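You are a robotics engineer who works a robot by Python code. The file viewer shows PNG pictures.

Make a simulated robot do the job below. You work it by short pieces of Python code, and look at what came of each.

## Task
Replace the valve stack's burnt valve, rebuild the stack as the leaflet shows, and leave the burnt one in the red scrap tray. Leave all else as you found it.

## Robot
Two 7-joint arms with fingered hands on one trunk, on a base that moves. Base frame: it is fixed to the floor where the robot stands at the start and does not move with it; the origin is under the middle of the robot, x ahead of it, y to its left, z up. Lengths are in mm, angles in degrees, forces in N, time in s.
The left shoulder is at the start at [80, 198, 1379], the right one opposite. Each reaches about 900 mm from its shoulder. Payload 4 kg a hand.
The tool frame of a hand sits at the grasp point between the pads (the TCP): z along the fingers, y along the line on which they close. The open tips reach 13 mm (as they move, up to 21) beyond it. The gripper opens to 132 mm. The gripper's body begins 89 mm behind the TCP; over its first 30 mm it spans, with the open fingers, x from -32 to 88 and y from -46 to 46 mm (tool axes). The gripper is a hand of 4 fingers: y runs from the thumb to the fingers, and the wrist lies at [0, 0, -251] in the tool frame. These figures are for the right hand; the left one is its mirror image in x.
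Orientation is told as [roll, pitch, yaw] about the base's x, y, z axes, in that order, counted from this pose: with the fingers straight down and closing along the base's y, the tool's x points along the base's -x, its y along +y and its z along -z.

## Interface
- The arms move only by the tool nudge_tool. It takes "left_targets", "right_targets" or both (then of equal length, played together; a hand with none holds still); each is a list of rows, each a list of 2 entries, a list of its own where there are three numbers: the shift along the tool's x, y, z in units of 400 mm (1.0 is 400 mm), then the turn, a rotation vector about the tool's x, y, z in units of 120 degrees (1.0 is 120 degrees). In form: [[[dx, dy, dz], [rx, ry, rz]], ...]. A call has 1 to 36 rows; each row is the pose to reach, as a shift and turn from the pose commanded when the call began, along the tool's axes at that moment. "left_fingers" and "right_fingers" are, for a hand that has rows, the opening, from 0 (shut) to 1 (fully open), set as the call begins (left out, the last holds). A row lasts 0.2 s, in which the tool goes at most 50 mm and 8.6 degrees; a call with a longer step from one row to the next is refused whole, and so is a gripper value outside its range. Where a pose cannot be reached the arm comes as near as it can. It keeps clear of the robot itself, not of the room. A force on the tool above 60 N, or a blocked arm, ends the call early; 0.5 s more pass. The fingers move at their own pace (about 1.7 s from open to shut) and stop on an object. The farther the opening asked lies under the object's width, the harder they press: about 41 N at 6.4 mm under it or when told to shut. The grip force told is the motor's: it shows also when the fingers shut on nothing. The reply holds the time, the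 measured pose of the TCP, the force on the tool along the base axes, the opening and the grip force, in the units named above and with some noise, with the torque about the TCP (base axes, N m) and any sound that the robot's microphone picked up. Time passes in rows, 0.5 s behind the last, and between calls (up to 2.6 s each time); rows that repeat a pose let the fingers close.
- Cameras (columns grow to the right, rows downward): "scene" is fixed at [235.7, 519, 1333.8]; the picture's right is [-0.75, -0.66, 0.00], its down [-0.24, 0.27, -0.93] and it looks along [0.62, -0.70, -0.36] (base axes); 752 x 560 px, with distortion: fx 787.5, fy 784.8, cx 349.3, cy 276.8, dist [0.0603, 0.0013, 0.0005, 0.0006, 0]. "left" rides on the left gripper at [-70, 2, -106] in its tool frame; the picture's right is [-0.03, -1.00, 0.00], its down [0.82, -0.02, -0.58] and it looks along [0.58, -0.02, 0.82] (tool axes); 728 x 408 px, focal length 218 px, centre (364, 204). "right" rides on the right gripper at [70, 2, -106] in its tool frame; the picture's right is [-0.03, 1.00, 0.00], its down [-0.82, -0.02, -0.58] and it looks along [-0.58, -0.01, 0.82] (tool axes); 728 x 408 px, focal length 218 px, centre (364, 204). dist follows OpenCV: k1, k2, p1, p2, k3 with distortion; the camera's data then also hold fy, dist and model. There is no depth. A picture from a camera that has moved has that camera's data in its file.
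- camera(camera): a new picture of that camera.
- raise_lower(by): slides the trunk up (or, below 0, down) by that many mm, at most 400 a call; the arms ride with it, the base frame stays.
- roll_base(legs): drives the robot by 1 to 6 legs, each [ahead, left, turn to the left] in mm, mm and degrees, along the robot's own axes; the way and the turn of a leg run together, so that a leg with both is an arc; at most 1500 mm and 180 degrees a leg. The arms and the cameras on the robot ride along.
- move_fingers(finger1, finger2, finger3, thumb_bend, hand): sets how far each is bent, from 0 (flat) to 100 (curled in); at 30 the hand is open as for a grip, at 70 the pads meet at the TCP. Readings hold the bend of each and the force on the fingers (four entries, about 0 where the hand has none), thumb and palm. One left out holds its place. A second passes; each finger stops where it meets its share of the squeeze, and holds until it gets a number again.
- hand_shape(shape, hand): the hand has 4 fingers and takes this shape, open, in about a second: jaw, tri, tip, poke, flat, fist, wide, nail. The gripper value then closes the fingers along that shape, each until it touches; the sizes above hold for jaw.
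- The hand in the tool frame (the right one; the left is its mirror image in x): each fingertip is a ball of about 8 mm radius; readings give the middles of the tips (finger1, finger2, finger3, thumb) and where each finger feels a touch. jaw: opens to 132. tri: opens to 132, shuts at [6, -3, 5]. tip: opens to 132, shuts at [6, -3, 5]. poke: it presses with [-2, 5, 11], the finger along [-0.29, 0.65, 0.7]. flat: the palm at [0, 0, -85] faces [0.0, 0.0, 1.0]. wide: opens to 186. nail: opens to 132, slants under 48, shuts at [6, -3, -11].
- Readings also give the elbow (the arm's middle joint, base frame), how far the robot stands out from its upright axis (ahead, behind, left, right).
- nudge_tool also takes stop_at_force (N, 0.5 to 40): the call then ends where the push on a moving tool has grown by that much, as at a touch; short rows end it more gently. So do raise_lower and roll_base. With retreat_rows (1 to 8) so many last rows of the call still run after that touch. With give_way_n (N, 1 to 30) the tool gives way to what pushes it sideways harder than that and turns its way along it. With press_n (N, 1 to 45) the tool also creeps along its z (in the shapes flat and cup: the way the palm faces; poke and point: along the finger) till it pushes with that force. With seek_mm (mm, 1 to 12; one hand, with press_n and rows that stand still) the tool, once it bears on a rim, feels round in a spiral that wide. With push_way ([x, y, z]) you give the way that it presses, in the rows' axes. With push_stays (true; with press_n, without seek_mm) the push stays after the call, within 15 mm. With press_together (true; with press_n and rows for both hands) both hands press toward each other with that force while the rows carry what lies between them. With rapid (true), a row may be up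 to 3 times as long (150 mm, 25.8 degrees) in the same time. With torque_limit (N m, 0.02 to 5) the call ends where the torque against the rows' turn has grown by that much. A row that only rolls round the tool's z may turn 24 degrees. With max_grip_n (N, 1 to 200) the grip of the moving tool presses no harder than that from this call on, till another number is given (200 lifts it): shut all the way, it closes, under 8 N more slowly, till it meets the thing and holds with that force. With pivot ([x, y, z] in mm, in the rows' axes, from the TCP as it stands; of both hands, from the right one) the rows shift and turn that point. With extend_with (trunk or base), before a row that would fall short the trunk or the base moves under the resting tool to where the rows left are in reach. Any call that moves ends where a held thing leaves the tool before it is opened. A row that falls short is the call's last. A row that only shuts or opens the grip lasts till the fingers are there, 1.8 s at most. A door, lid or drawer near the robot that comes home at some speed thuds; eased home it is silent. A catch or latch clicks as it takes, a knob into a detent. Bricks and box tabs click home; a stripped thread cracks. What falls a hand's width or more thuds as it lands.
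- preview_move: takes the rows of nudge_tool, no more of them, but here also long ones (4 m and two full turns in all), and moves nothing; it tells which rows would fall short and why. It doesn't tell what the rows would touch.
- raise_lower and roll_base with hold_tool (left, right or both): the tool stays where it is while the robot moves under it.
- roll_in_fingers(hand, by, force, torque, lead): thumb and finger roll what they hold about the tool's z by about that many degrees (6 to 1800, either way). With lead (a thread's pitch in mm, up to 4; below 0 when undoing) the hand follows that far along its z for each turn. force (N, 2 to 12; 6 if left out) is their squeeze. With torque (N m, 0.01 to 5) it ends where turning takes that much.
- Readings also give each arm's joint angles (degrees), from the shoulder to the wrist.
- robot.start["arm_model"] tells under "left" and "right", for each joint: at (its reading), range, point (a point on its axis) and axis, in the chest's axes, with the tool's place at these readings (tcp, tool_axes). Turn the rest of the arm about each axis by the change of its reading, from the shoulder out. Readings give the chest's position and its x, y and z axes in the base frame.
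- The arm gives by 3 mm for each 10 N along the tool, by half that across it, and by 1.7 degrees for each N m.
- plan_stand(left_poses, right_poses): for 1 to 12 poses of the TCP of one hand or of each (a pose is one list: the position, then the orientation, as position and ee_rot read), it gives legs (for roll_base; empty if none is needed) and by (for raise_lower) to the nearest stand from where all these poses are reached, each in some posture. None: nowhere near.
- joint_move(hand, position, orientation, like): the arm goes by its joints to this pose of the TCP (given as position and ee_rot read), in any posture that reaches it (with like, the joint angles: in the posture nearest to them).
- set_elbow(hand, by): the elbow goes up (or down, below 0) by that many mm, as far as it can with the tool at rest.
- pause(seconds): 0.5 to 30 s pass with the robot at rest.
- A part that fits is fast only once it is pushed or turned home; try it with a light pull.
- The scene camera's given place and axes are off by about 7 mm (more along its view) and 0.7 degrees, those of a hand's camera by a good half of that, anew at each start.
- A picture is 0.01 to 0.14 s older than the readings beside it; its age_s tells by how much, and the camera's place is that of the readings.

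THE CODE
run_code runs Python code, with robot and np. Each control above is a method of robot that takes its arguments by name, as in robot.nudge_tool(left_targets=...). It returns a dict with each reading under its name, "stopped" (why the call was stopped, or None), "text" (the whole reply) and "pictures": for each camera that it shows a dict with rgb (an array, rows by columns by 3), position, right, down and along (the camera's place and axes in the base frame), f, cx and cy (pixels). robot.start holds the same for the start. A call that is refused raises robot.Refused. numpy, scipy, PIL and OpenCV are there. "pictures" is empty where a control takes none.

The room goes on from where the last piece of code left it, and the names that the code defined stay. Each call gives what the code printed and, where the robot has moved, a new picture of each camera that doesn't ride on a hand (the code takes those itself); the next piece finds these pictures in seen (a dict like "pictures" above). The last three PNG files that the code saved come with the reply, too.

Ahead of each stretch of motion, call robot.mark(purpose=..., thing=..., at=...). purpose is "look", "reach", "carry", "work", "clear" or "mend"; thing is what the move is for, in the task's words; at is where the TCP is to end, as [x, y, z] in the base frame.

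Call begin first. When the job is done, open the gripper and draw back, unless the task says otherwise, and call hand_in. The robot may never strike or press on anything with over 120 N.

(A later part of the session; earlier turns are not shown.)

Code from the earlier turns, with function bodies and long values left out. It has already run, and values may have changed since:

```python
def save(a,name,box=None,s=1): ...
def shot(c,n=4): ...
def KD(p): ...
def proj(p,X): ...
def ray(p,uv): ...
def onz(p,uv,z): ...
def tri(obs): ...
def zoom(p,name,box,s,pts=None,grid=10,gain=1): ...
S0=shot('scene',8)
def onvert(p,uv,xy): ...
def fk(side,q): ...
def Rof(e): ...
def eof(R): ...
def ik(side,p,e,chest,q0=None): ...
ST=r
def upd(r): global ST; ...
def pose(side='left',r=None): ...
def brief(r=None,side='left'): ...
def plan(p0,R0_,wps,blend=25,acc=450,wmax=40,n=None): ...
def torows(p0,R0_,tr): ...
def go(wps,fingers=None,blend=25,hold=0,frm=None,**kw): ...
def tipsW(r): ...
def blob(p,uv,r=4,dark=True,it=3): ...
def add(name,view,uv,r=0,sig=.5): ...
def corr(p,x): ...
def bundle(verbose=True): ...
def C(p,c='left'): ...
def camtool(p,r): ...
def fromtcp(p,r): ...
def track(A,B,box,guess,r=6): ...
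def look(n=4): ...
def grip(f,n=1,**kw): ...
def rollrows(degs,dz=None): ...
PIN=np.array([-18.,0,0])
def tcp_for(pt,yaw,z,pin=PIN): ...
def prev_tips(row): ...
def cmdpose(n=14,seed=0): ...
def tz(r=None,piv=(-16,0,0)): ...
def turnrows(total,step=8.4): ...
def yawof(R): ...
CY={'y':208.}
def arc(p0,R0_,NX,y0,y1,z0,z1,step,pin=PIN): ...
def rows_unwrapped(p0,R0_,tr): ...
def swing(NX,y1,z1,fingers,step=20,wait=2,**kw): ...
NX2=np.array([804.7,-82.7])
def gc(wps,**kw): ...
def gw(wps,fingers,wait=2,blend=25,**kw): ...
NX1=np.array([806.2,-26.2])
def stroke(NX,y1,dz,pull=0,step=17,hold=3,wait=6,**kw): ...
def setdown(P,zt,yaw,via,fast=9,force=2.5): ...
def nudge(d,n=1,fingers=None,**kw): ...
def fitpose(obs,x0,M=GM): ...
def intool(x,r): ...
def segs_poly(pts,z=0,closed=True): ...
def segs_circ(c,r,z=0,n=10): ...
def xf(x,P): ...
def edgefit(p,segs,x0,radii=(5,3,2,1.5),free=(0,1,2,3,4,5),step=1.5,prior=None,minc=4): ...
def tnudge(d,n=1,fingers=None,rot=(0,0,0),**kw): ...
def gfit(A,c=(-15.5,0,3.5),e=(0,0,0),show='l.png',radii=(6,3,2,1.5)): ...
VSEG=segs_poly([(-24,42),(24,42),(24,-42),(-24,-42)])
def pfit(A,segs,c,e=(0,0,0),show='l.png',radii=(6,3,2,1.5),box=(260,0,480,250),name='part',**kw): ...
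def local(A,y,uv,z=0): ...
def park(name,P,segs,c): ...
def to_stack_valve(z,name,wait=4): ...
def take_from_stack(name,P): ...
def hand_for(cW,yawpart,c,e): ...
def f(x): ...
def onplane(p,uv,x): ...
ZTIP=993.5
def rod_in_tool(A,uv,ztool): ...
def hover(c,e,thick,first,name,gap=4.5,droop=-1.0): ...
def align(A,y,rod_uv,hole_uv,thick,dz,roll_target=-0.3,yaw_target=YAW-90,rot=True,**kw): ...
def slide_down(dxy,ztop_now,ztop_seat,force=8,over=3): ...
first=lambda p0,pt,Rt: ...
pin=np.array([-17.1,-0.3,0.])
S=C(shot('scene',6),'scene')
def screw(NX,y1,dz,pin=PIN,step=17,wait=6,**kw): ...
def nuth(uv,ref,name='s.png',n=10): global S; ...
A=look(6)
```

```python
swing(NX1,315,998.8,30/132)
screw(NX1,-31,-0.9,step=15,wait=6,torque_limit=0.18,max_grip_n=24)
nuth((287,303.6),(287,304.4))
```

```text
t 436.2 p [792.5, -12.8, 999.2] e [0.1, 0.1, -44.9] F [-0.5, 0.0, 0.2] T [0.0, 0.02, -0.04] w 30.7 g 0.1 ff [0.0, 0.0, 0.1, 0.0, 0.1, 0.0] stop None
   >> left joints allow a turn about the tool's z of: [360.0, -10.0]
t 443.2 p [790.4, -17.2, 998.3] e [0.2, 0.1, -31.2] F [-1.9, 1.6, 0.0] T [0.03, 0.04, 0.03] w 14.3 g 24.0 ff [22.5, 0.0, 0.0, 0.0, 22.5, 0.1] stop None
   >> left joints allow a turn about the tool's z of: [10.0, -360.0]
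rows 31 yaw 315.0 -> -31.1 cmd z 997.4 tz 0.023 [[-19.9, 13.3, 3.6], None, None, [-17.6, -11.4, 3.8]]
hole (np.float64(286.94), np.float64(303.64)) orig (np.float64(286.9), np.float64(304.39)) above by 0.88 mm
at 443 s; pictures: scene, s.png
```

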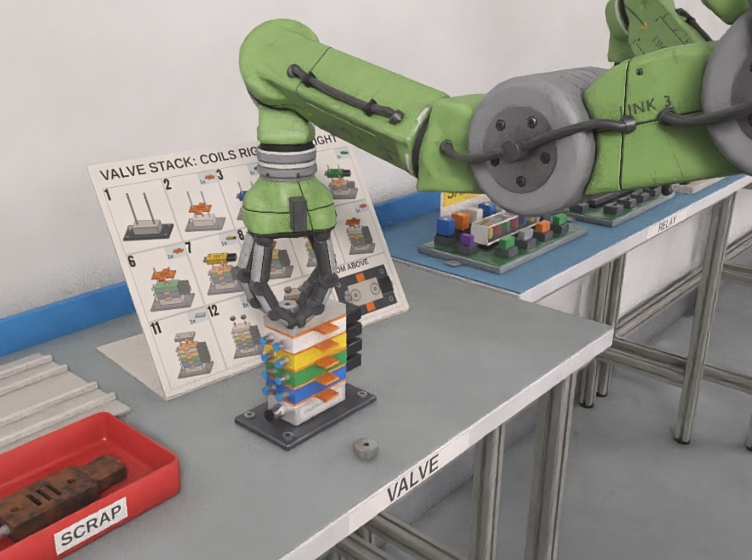

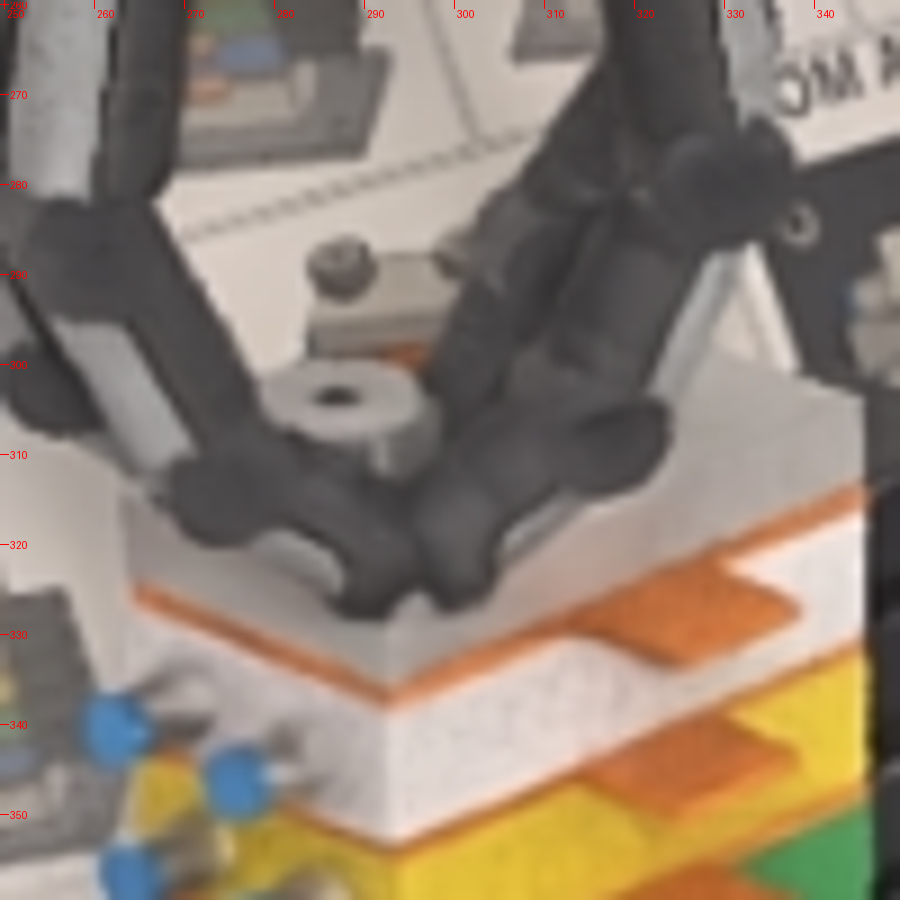

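```python
swing(NX1,315,998.6,30/132)
screw(NX1,-31,-0.8,step=13,wait=6,torque_limit=0.13,max_grip_n=24)
nuth((287,304),(287,304.4))
```

```text
t 448.9 p [793.6, -13.1, 998.4] e [-0.1, 0.0, -45.0] F [-0.1, -0.7, -0.3] T [0.02, 0.03, 0.02] w 29.9 g 0.0 ff [0.0, 0.0, 0.0, 0.0, 0.0, 0.0] stop None
   >> left joints allow a turn about the tool's z of: [360.0, -10.0]
t 456.4 p [792.6, -18.3, 998.3] e [0.0, -0.2, -31.4] F [6.4, -4.8, -0.7] T [0.03, 0.01, 0.03] w 13.3 g 23.9 ff [22.6, 0.1, 0.1, 0.0, 23.2, 0.0] stop None
   >> left joints allow a turn about the tool's z of: [10.0, -360.0]
rows 34 yaw 315.1 -> -31.1 cmd z 998.3 tz 0.044 [[-17.0, 12.2, 4.1], None, None, [-17.5, -11.8, 4.6]]
hole (np.float64(286.79), np.float64(304.23)) orig (np.float64(286.9), np.float64(304.39)) above by 0.19 mm
at 456 s; pictures: scene, s.png
```

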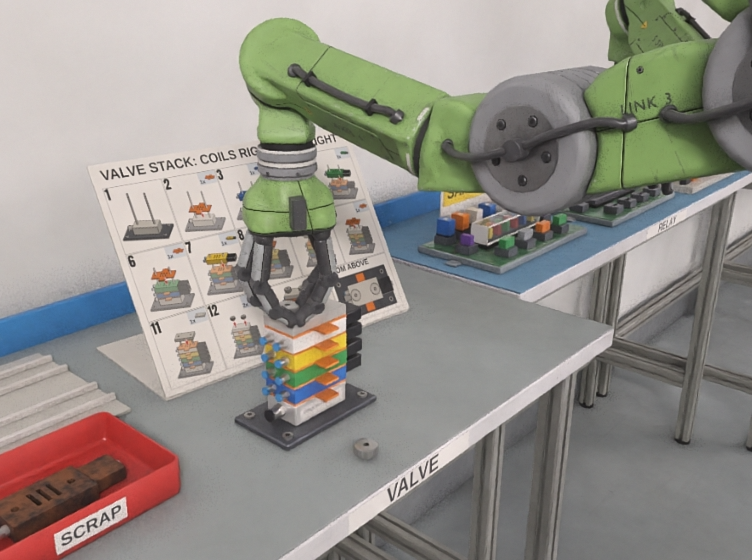

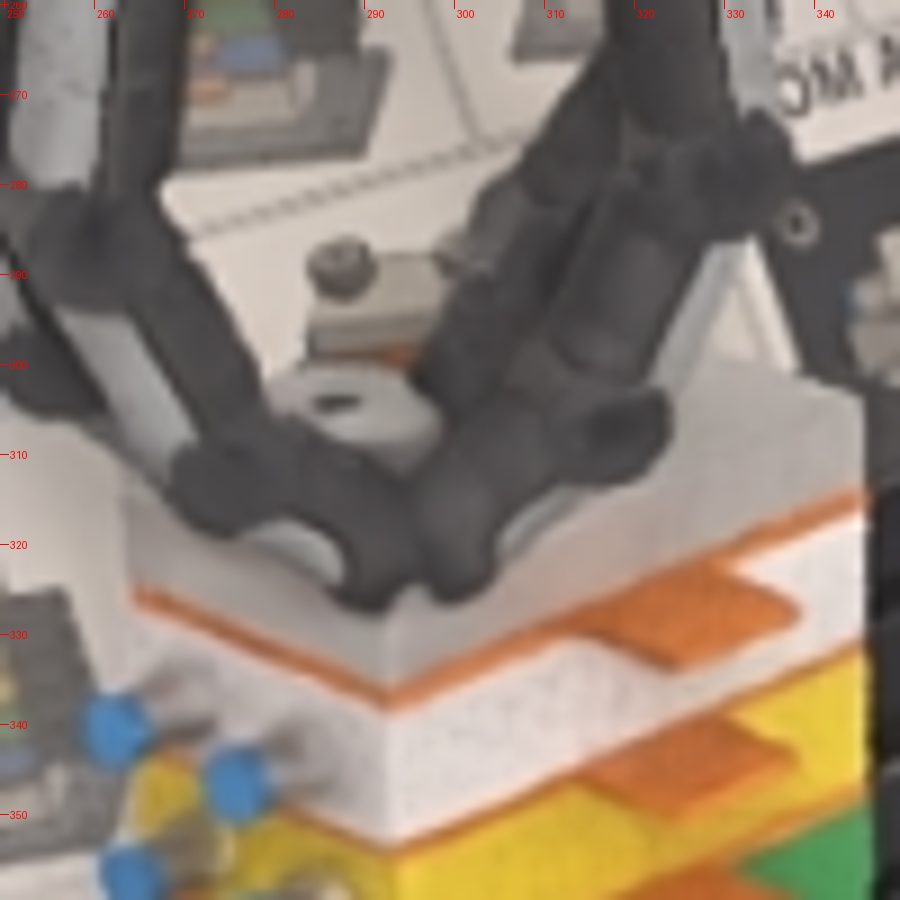

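```python
swing(NX1,150,998.2,30/132)
screw(NX1,-20,-0.2,step=6.2,wait=7,torque_limit=0.15,max_grip_n=28)
nuth((287,304),(287,304.4))
print(ST['text'][-600:])
```

```text
t 460.6 p [822.9, -34.6, 998.4] e [0.1, -0.1, 150.1] F [0.5, -1.1, 0.2] T [-0.01, 0.01, 0.0] w 30.8 g 0.0 ff [0.0, 0.0, 0.0, 0.0, 0.0, 0.0] stop None
   >> left joints allow a turn about the tool's z of: [200.0, -170.0]
t 469.5 p [787.8, -25.4, 999.2] e [0.0, 0.3, -4.1] F [1.7, -2.4, 0.0] T [-0.02, 0.02, 0.1] w 13.0 g 27.8 ff [25.3, 0.1, 0.1, 0.1, 27.6, 0.0] stop stopped in row 34 (left hand): the torque grew by the amount asked; the commanded pose is now the measured one
   >> left joints allow a turn about the tool's z of: [40.0, -330.0]
   >> stopped in row 34 (left hand): the torque grew by the amount asked; the commanded pose is now the measured one
rows 36 yaw 150.0 -> -4.0 cmd z 997.2 tz 0.141 [[-18.2, 13.0, 3.7], None, None, [-18.1, -12.3, 4.4]]
hole (np.float64(281.8), np.float64(307.1)) orig (np.float64(286.9), np.float64(304.39)) above by -3.19 mm
 74.1, 5.1], [-17.1, 73.9, 5.0], [-18.2, -73.4, 4.9], [18.3, -73.8, 4.8]]
right_joint angles: [41.2, -19.9, 70.7, 62.8, 118.4, 149.8, 22.3]
right_elbow: [477.4, -435.7, 1194.3]
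left joints allow a turn about the tool's z of: [40.0, -330.0]
trunk travel left (down, up): [-839.0, 1.0]
robot x, y, heading: [323.1, -175.3, 0.4]
stands out: [564.0, 275.0, 275.0, 539.0]
chest position: [325.1, -178.3, 1430.2]
chest axes: [[1.0, 0.0066, -0.002], [-0.0066, 1.0, 0.0011], [0.002, -0.0011, 1.0]]
stopped in row 34 (left hand): the torque grew by the amount asked; the commanded pose is now the measured one
at 469 s; pictures: scene, s.png
```

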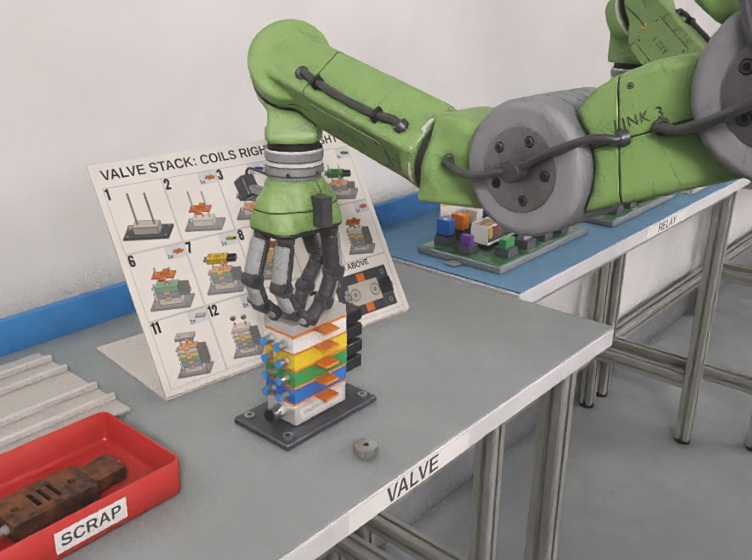

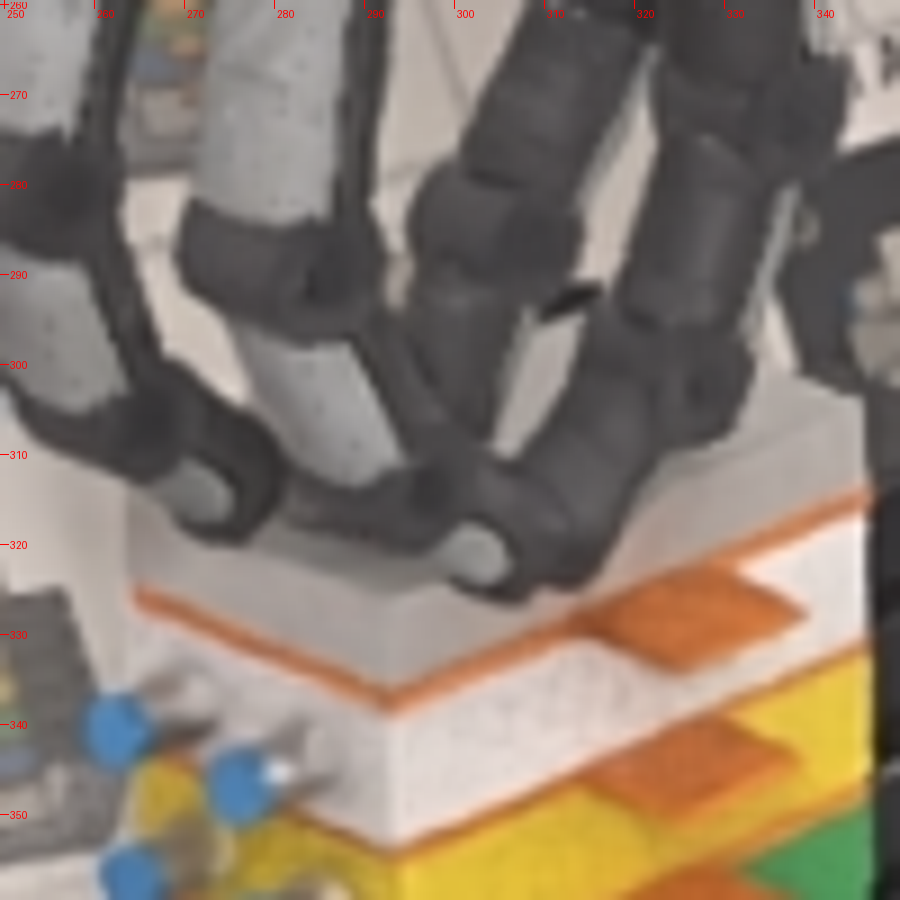

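```python
r=robot.camera(camera='left');print([k for k in r.keys()]);print(r['text'][:500])
A=look(6);zoom(A,'l.png',(250,40,500,260),4.5,grid=10)
```

```text
['stopped', 'text', 'taken', 'pictures']
taken
at 469 s; pictures: l.png
```

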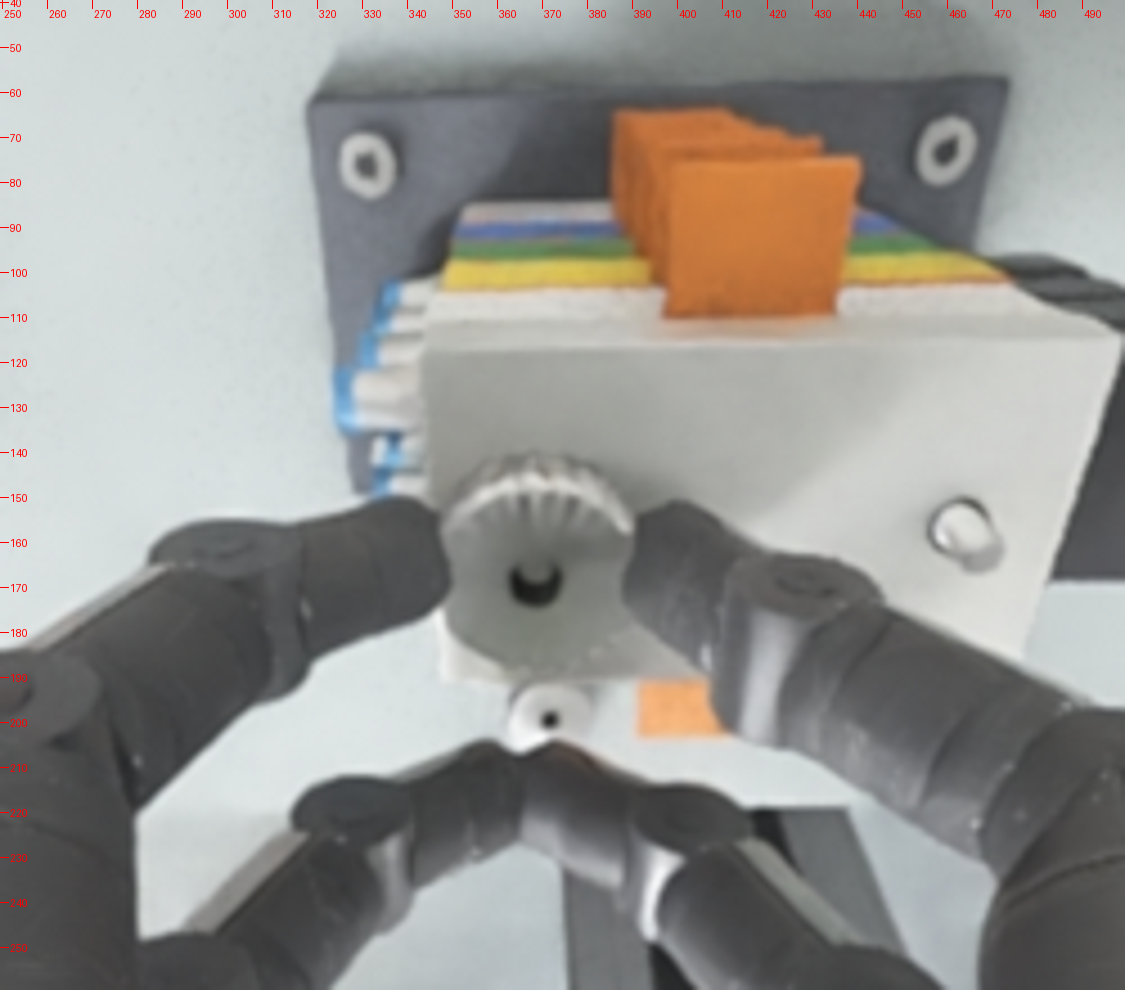

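```python
def snug(deg,step,lim,pin=PIN):
    n=int(deg/step)
    rows=[[[0,0,0],[0,0,step*(i+1)/120]] for i in range(n)]
    y0=yawof(cmdpose(8)[1])
    r=upd(robot.nudge_tool(left_targets=rows,pivot=list(map(float,pin)),torque_limit=lim));brief(r)
    y1=yawof(cmdpose(8)[1]);CY['y']+=(y1-y0+180)%360-180
    print('turned',round(y0-y1,1),'tz',round(tz(piv=PIN),3),r.get('left_touch'))
snug(21,1.5,0.07)
A=look(6);zoom(A,'l.png',(250,40,500,260),4.5,grid=10)
```

```text
t 471.0 p [788.7, -24.0, 997.8] e [-0.2, 0.2, -8.5] F [1.3, -2.3, 1.0] T [0.03, 0.01, 0.14] w 13.0 g 27.7 ff [25.5, 0.1, 0.0, 0.0, 27.5, 0.1] stop stopped in row 4 (left hand): the torque grew by the amount asked; the commanded pose is now the measured one
   >> left joints allow a turn about the tool's z of: [30.0, -330.0]
   >> stopped in row 4 (left hand): the torque grew by the amount asked; the commanded pose is now the measured one
turned 4.6 tz 0.177 [[-18.0, 12.7, 3.3], None, None, [-17.6, -12.5, 5.1]]
at 471 s; pictures: scene, l.png
```

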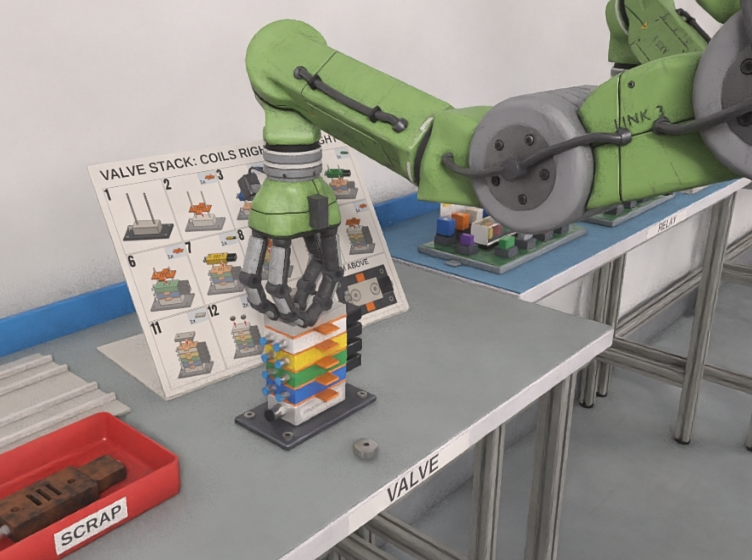

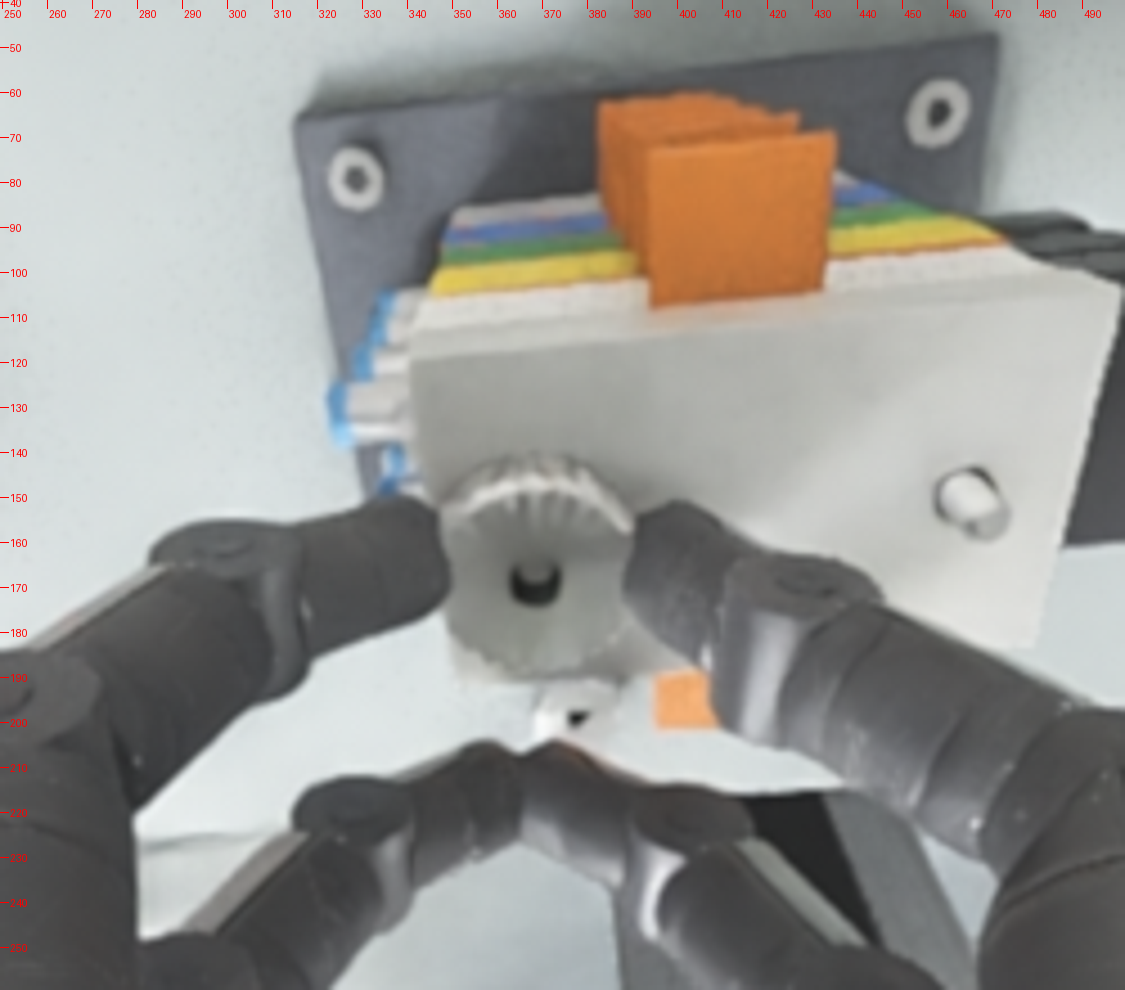

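```python
A1=look(10)
snug(18,1.5,0.13)
A2=look(10)
zoom(A1,'a.png',(335,132,405,202),12,grid=5);zoom(A2,'b.png',(335,132,405,202),12,grid=5)
```

```text
t 475.2 p [790.4, -19.5, 997.1] e [-0.1, 0.2, -26.0] F [-1.3, -0.2, 0.2] T [0.03, 0.01, 0.21] w 13.0 g 28.2 ff [26.6, 0.0, 0.0, 0.1, 27.1, 0.0] stop None
   >> left joints allow a turn about the tool's z of: [20.0, -350.0]
turned 18.0 tz 0.223 [[-18.8, 13.3, 3.5], None, None, [-17.6, -11.5, 5.0]]
at 475 s; pictures: scene, a.png, b.png
```

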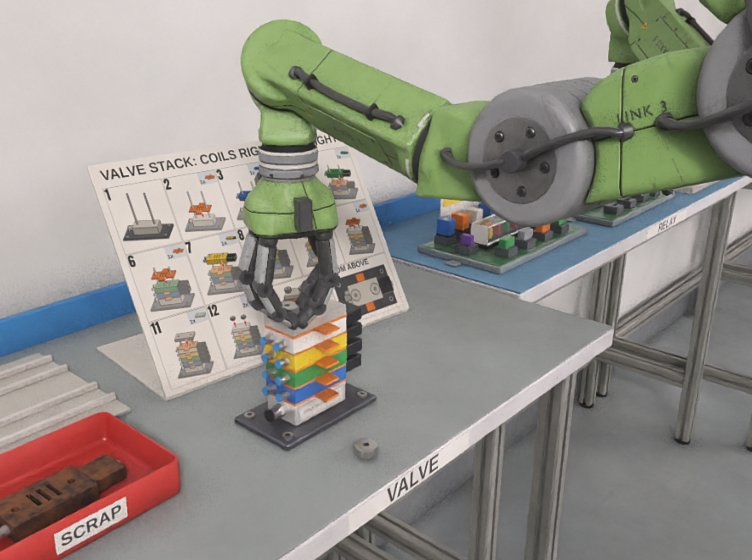

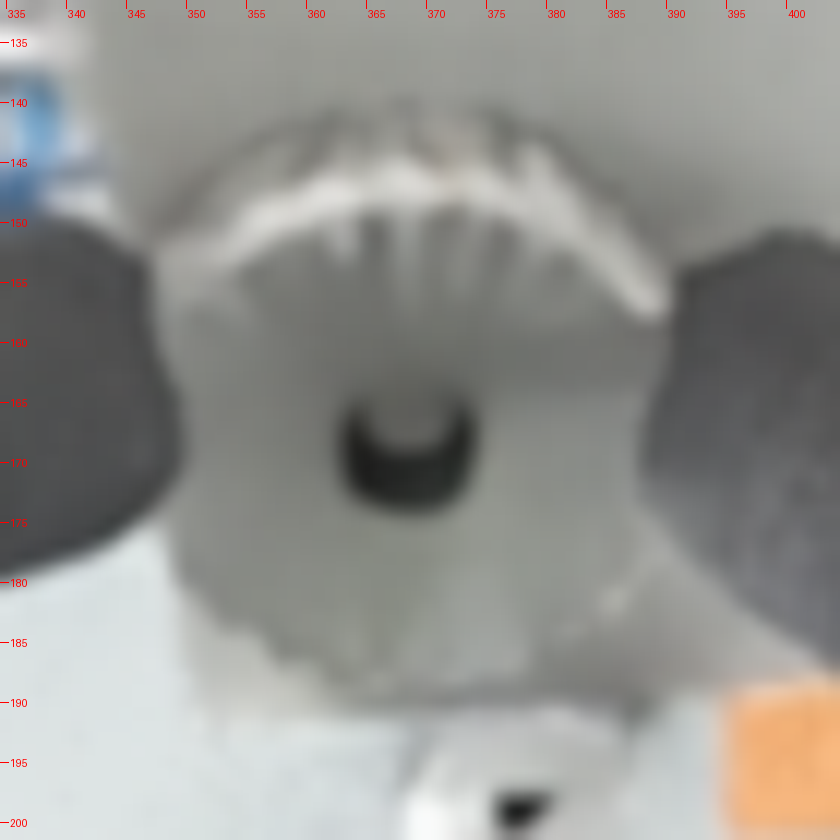

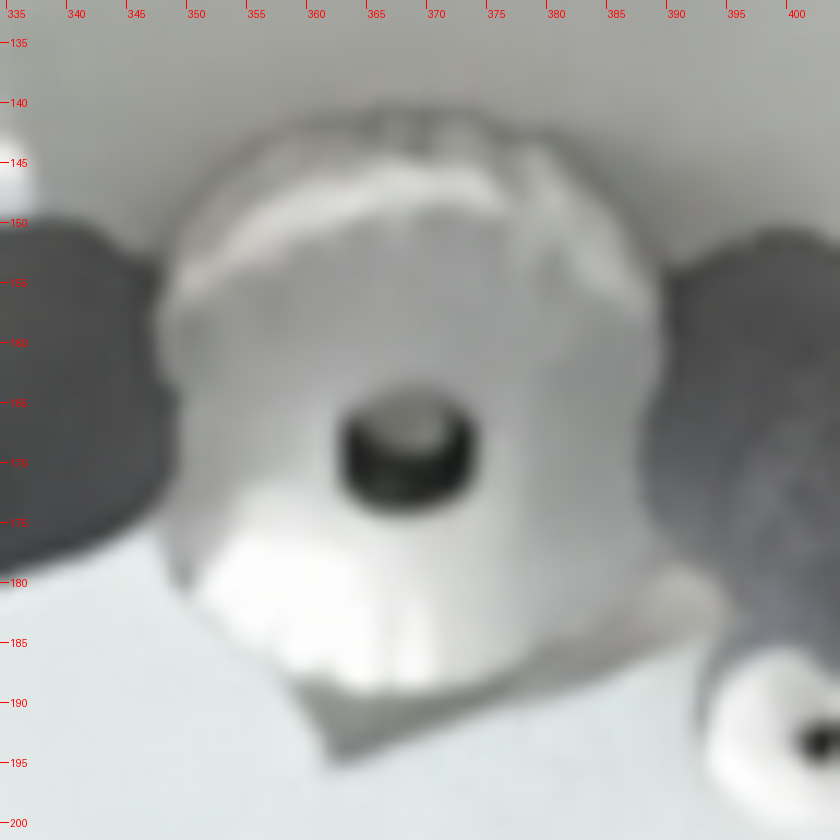

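```python
robot.mark(purpose='clear',thing='first nut',at=ST['left_position'])
NB=np.array([694.0,-29.2])
tg=tcp_for(NB,90,866.3)
p0,R0_,_=cmdpose(8)
wps=[([p0[0],p0[1],1020],[0,0,-24],110),([tg[0],tg[1],1008],[0,0,45],200),([tg[0],tg[1],895],[0,0,90],170),(tg,None,70)]
tr=plan(p0,R0_,wps,[8,30,5],wmax=42)
print(len(tr));print(np.array([np.r_[p,yawof(R)] for p,R in tr]).round(0).tolist())
rows=rows_unwrapped(p0,R0_,tr)
t=robot.preview_move(left_targets=rows)['text'];print(t.split('\n')[0])
assert 'fall short' not in t
grip(36/132,1)
robot.mark(purpose='reach',thing='second nut',at=tg.tolist())
upd(robot.nudge_tool(left_targets=rows));brief()
A=look(8);print(ST['left_fingertips'])
zoom(A,'l.png',(310,120,430,220),9,grid=10)
uv=blob(A,(369,166),7.5);print(uv);p,R=pose()
for z in (0,1,2,3):
    o=R.T@(A['position']-p);d=R.T@ray(A,uv);print(o+d*(z-o[2])/d[2])
nuth((287,304.4),(287,304.4),n=16)
```

```text
18
[[790.0, -19.0, 1008.0, -25.0], [786.0, -20.0, 1019.0, -22.0], [775.0, -23.0, 1018.0, -14.0], [764.0, -26.0, 1017.0, -5.0], [752.0, -30.0, 1015.0, 3.0], [741.0, -33.0, 1014.0, 11.0], [729.0, -37.0, 1012.0, 20.0], [718.0, -40.0, 1011.0, 28.0], [709.0, -43.0, 1007.0, 36.0], [701.0, -45.0, 1002.0, 45.0], [695.0, -47.0, 989.0, 52.0], [694.0, -47.0, 969.0, 61.0], [694.0, -47.0, 948.0, 69.0], [694.0, -47.0, 927.0, 77.0], [694.0, -47.0, 906.0, 85.0], [694.0, -47.0, 890.0, 90.0], [694.0, -47.0, 876.0, 90.0], [694.0, -47.0, 866.0, 90.0]]
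every row is in reach
t 476.6 p [790.8, -19.7, 997.6] e [0.0, 0.2, -26.4] F [-0.5, 0.0, -0.7] T [0.01, -0.02, 0.0] w 37.7 g 0.0 ff [0.0, 0.0, 0.1, 0.0, 0.0, 0.0] stop None
   >> left joints allow a turn about the tool's z of: [20.0, -350.0]
[[-17.8, 27.6, 4.9], [18.7, 25.5, 5.3], [17.7, -25.4, 4.8], [-18.6, -26.9, 4.9]]
t 480.6 p [694.3, -48.3, 866.4] e [0.4, -0.1, 89.8] F [0.1, 0.4, 0.5] T [0.02, 0.01, 0.0] w 37.4 g 0.1 ff [0.0, 0.1, 0.0, 0.0, 0.0, 0.1] stop None
   >> left joints allow a turn about the tool's z of: [150.0, -200.0]
[[-18.6, 25.6, 5.5], [17.9, 26.5, 4.8], [17.7, -25.4, 4.8], [-17.4, -26.5, 5.1]]
(np.float64(369.96), np.float64(166.96))
[-18.6  -0.3   0. ]
[-18.1  -0.3   1. ]
[-17.6  -0.4   2. ]
[-17.1  -0.4   3. ]
hole (np.float64(286.56), np.float64(304.63)) orig (np.float64(286.9), np.float64(304.39)) above by -0.28 mm
at 481 s; pictures: scene, l.png, s.png
```

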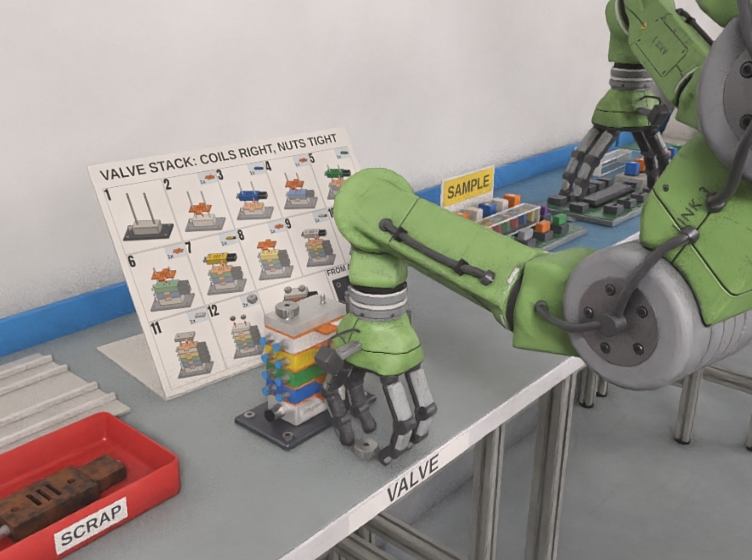

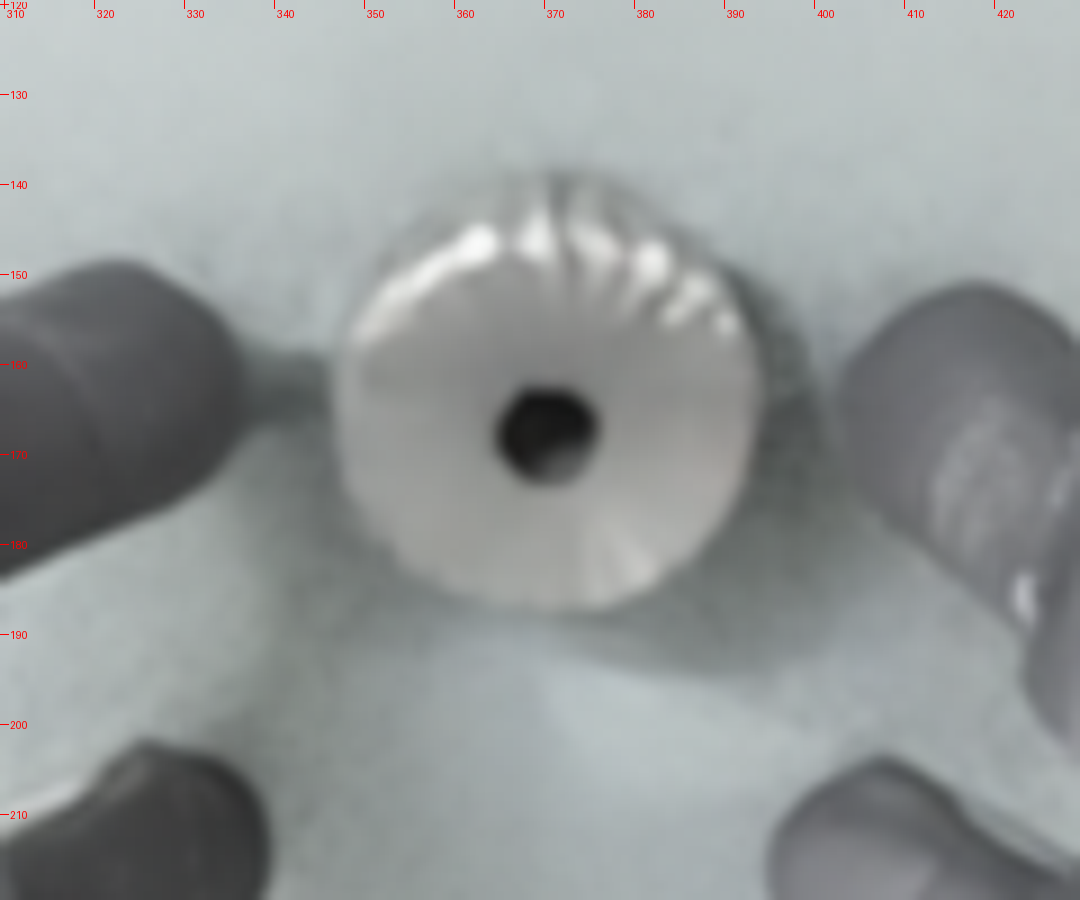

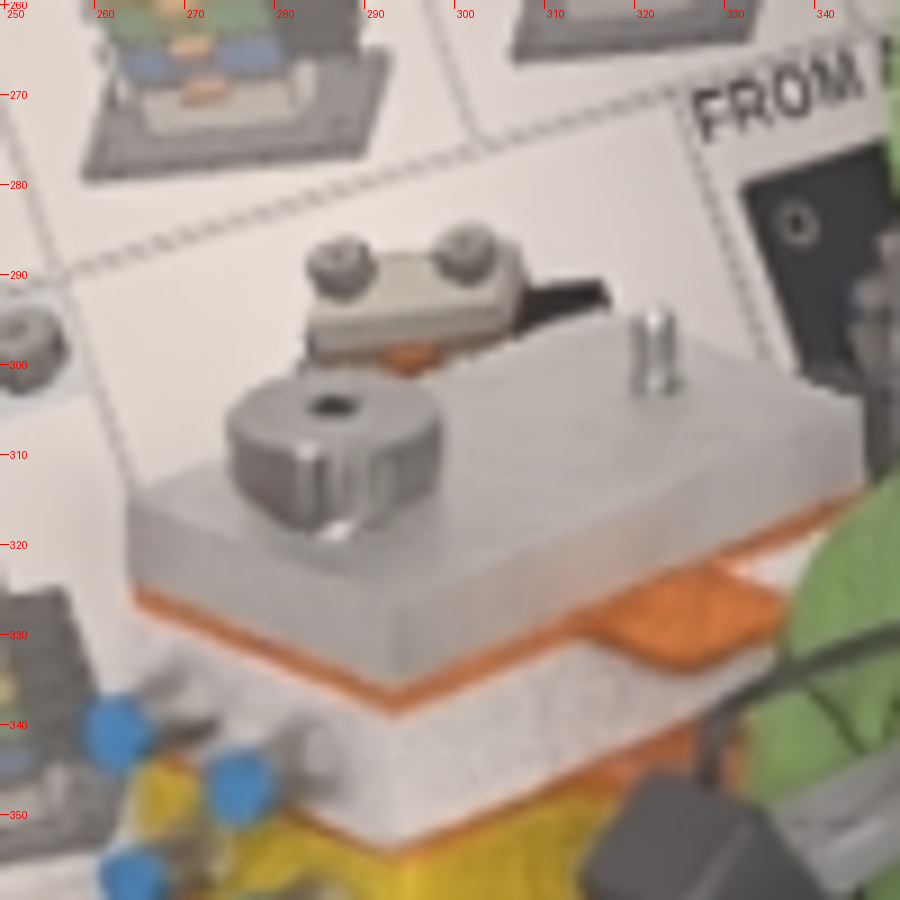

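```python
tnudge([0,-0.3,0.9],8,fingers=0,max_grip_n=24)
if ST['left_finger_force']<20: grip(0,1,max_grip_n=24)
A=look(8);print(ST['left_touch'])
zoom(A,'l.png',(335,132,405,202),12,grid=5)
uv=blob(A,(370,168),7.5);print(uv)
p,R=pose()
for z in (0,1,2):
    o=R.T@(A['position']-p);d=R.T@ray(A,uv);print(o+d*(z-o[2])/d[2])
```

```text
t 482.9 p [694.4, -48.3, 866.1] e [0.3, 0.0, 89.9] F [-0.9, -0.4, 0.3] T [-0.03, -0.03, -0.02] w 14.7 g 24.3 ff [22.1, 0.0, 0.0, 0.0, 22.1, 0.0] stop None
   >> left joints allow a turn about the tool's z of: [150.0, -200.0]
[[-18.4, 17.3, 4.2], [17.8, 4.9, 3.4], [17.4, -5.1, 4.1], [-18.1, -18.0, 3.8]] [[-18.7, 13.3, 4.1], None, None, [-18.0, -12.7, 3.8]]
[[-18.7, 13.3, 4.1], None, None, [-18.0, -12.7, 3.8]]
(np.float64(369.05), np.float64(168.04))
[-17.9   0.2   0. ]
[-17.4   0.1   1. ]
[-16.9   0.1   2. ]
at 483 s; pictures: scene, l.png
```

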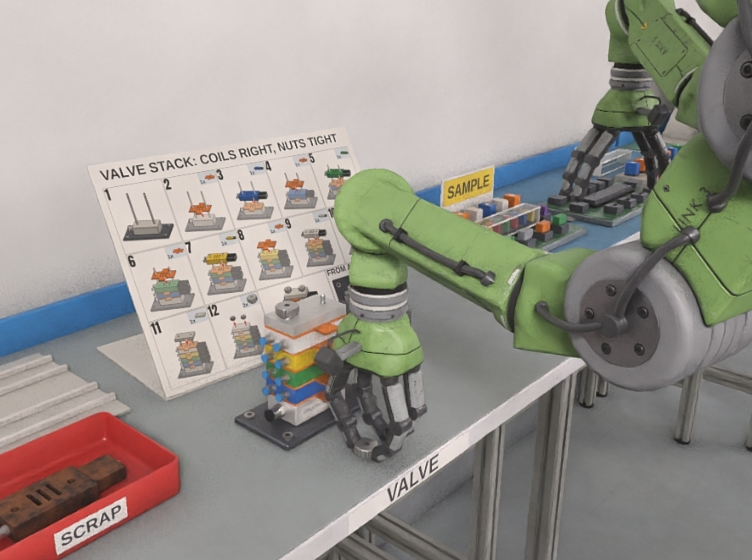

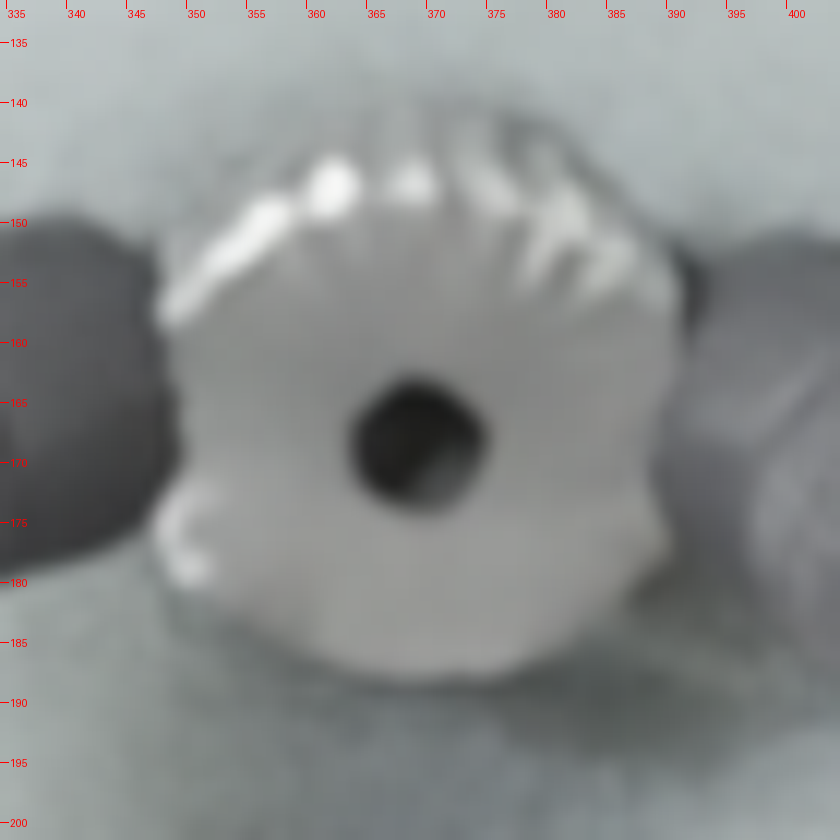

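```python
pin=np.array([-17.4,0,0.])
tg=tcp_for(NX2,211,1012,pin)
robot.mark(purpose='carry',thing='second nut',at=tg.tolist())
p0,R0_,_=cmdpose(8)
wps=[(p0+[0,0,20],[0,0,96],80),([706,-55,1025],[0,0,150],200),(tg+[0,0,11],[0,0,207],180),(tg,[0,0,211],50)]
tr=plan(p0,R0_,wps,[10,30,6],wmax=42)
print(len(tr));print(np.array([np.r_[p,yawof(R)%360] for p,R in tr]).round(0).tolist())
rows=rows_unwrapped(p0,R0_,tr)
t=robot.preview_move(left_targets=rows)['text'];print(t.split('\n')[0])
assert 'fall short' not in t
upd(robot.nudge_tool(left_targets=rows));brief();CY['y']=211
A=look(8);print(cmdpose(8)[0])
pp=proj(A,np.array([[*NX1,997.1],[*NX2,ZTIP]]));print(pp,blob(A,(370,169),7.5))
y,info,p2=edgefit(A,VSEG,[806,-54.4,983.3,0,0,-1.5],(5,3,1.5),free=(0,1,5));print(y,info)
zoom(A,'l.png',(230,60,480,280),4.5,np.r_[pp,p2],grid=10)
S=C(shot('scene',6),'scene');zoom(S,'s.png',(270,250,370,350),9,proj(S,np.array([[*NX2,ZTIP],[*NX2,1011]])),grid=10)
```

```text
17
[[694.0, -47.0, 875.0, 93.0], [695.0, -48.0, 890.0, 98.0], [696.0, -49.0, 911.0, 106.0], [698.0, -50.0, 932.0, 114.0], [700.0, -51.0, 952.0, 122.0], [702.0, -52.0, 973.0, 130.0], [703.0, -53.0, 993.0, 138.0], [708.0, -55.0, 1011.0, 146.0], [717.0, -57.0, 1020.0, 154.0], [729.0, -59.0, 1024.0, 162.0], [745.0, -61.0, 1024.0, 169.0], [761.0, -64.0, 1024.0, 177.0], [777.0, -67.0, 1024.0, 185.0], [792.0, -69.0, 1023.0, 193.0], [808.0, -72.0, 1023.0, 201.0], [819.0, -74.0, 1019.0, 208.0], [820.0, -74.0, 1012.0, 211.0]]
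every row is in reach
t 486.7 p [818.8, -73.3, 1012.0] e [-0.3, 0.0, -149.0] F [-0.3, 0.5, -0.5] T [-0.01, -0.04, 0.0] w 14.7 g 24.4 ff [22.0, 0.2, 0.0, 0.0, 22.1, 0.0] stop None
   >> left joints allow a turn about the tool's z of: [260.0, -110.0]
[ 820.1  -73.2 1012.2]
[[435.1 201.8]
 [367.4 156.2]] (np.float64(371.75), np.float64(168.22))
[803.4 -55.7 983.3   0.    0.   -2.3] {'n': 107, 'N': 168, 'med': 0.3321056271223922}
at 487 s; pictures: scene, l.png, s.png
```

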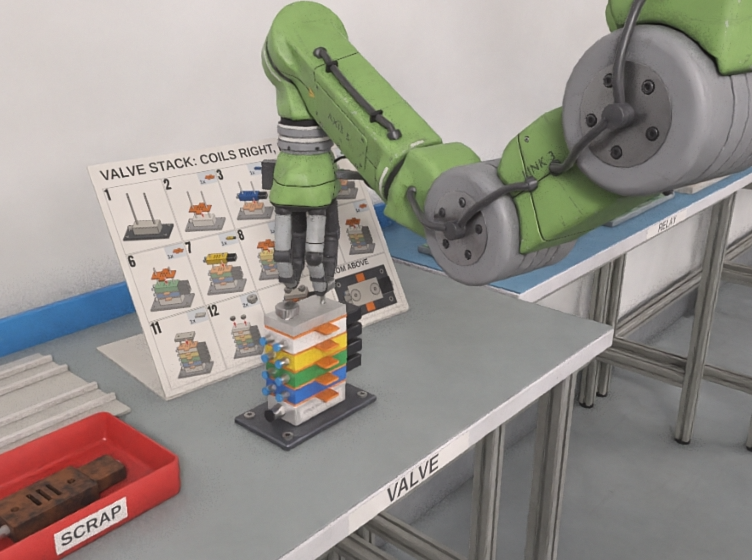

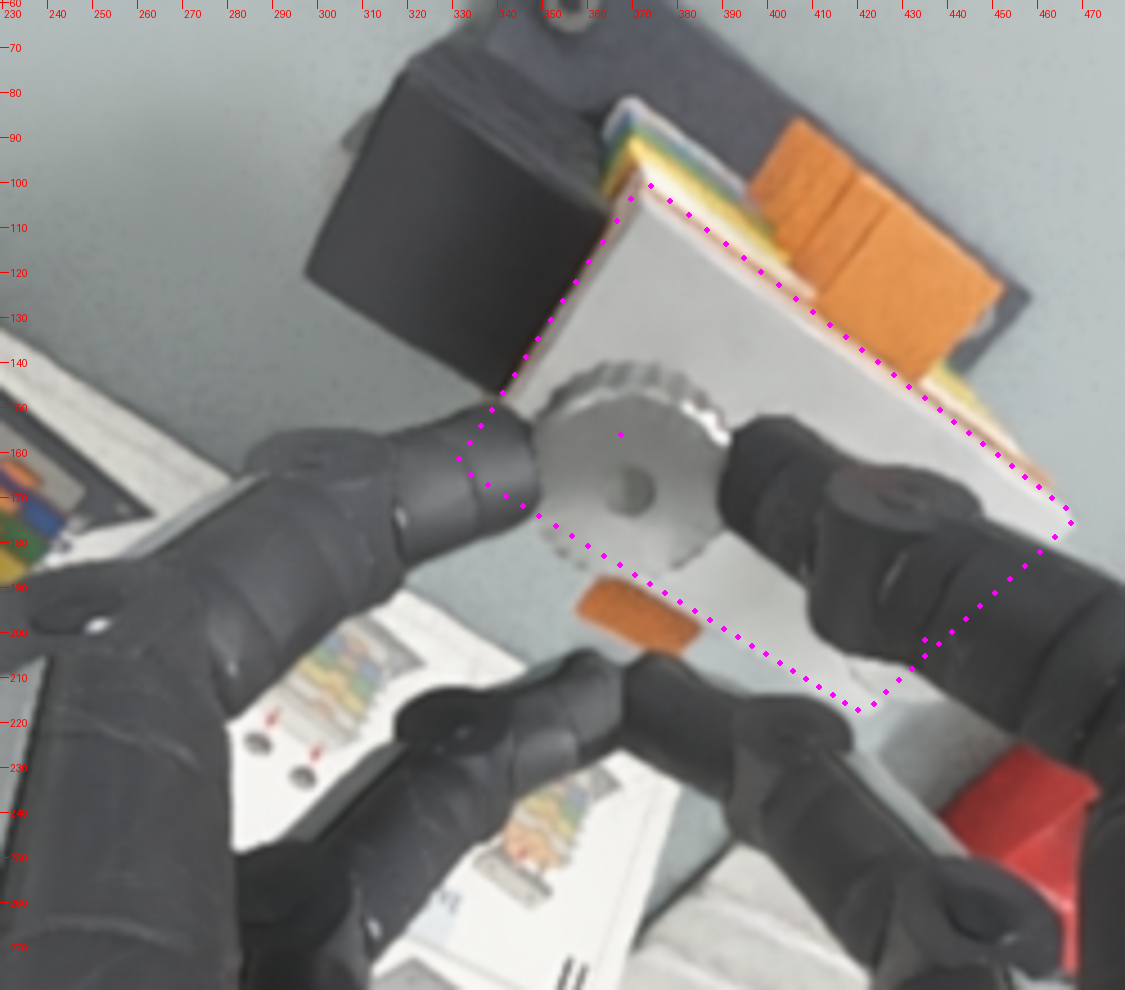

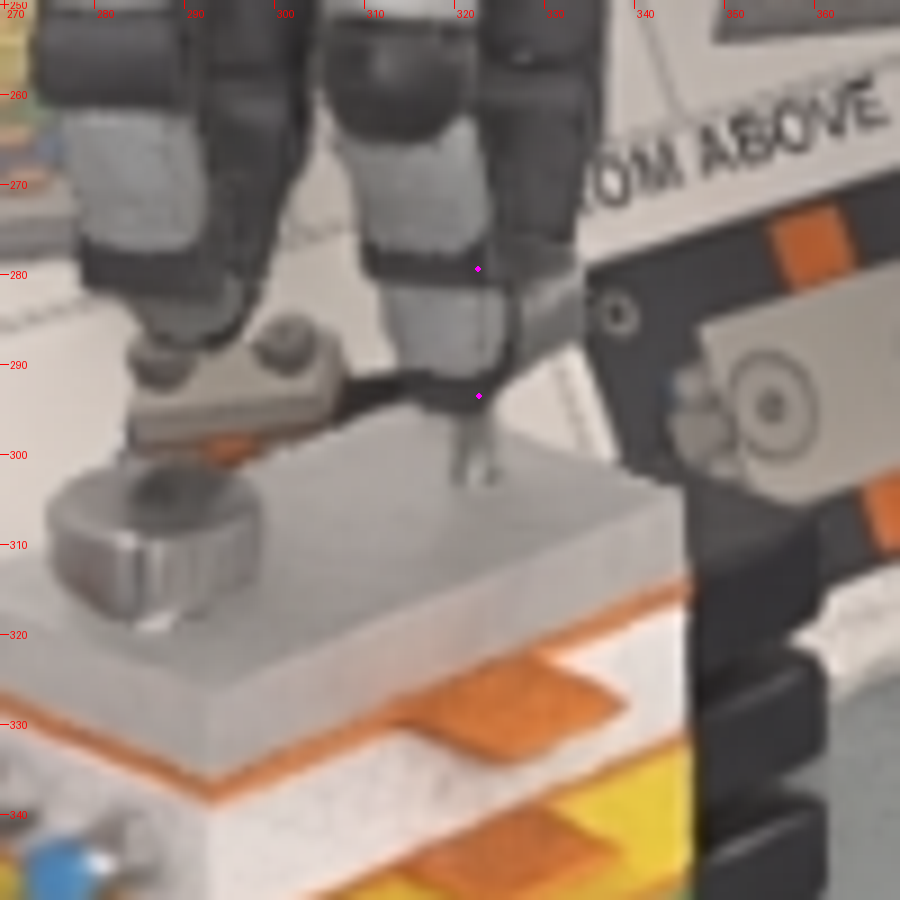

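```python
GS=[(np.array(a,float),np.array(b,float)) for a,b in [([-42,11,0],[-42,-11,0]),([-42,11,0],[-26,11,0]),([-42,-11,0],[-26,-11,0]),([42,-10,0],[42,8,0]),([42,-11,0],[34,-11,0])]]
yy,info,pp=edgefit(A,GS,[805,-54.6,971.2,0,0,-1.5],(4,2,1.5),free=(0,1,5));print(yy,info)
PS=[(np.array(a,float),np.array(b,float)) for a,b in [([-24,-41,0],[-24,30,0]),([-24,-42,0],[8,-42,0]),([24,0,0],[24,30,0])]]
y2,info,p2=edgefit(A,PS,[805,-54.6,983.3,0,0,-1.5],(1.5,1.2),free=(0,1,5),minc=2);print(y2,info)
zoom(A,'l.png',(320,70,480,230),7,np.r_[pp,p2],grid=10)
p,R=pose();print('nut axis',p+R@np.array([-17.4,0,14]))
for nm,uv in [('corner',(458.2,126))]: print(onz(A,uv,857))
for nm,uv in [('corner',(315,66)),('c2',(471,47))]: print(onz(A1,uv,857))
```

```text
[804.  -53.9 971.2   0.    0.   -1.7] {'n': 44, 'N': 45, 'med': 0.18680153553133466}
[804.  -55.6 983.3   0.    0.   -1.7] {'n': 70, 'N': 84, 'med': 0.19777708300102195}
nut axis [803.8 -82.2 998. ]
[762.6  19.9 857. ]
[851.6  18.8 857. ]
[ 848.8 -128.3  857. ]
at 487 s; pictures: l.png
```

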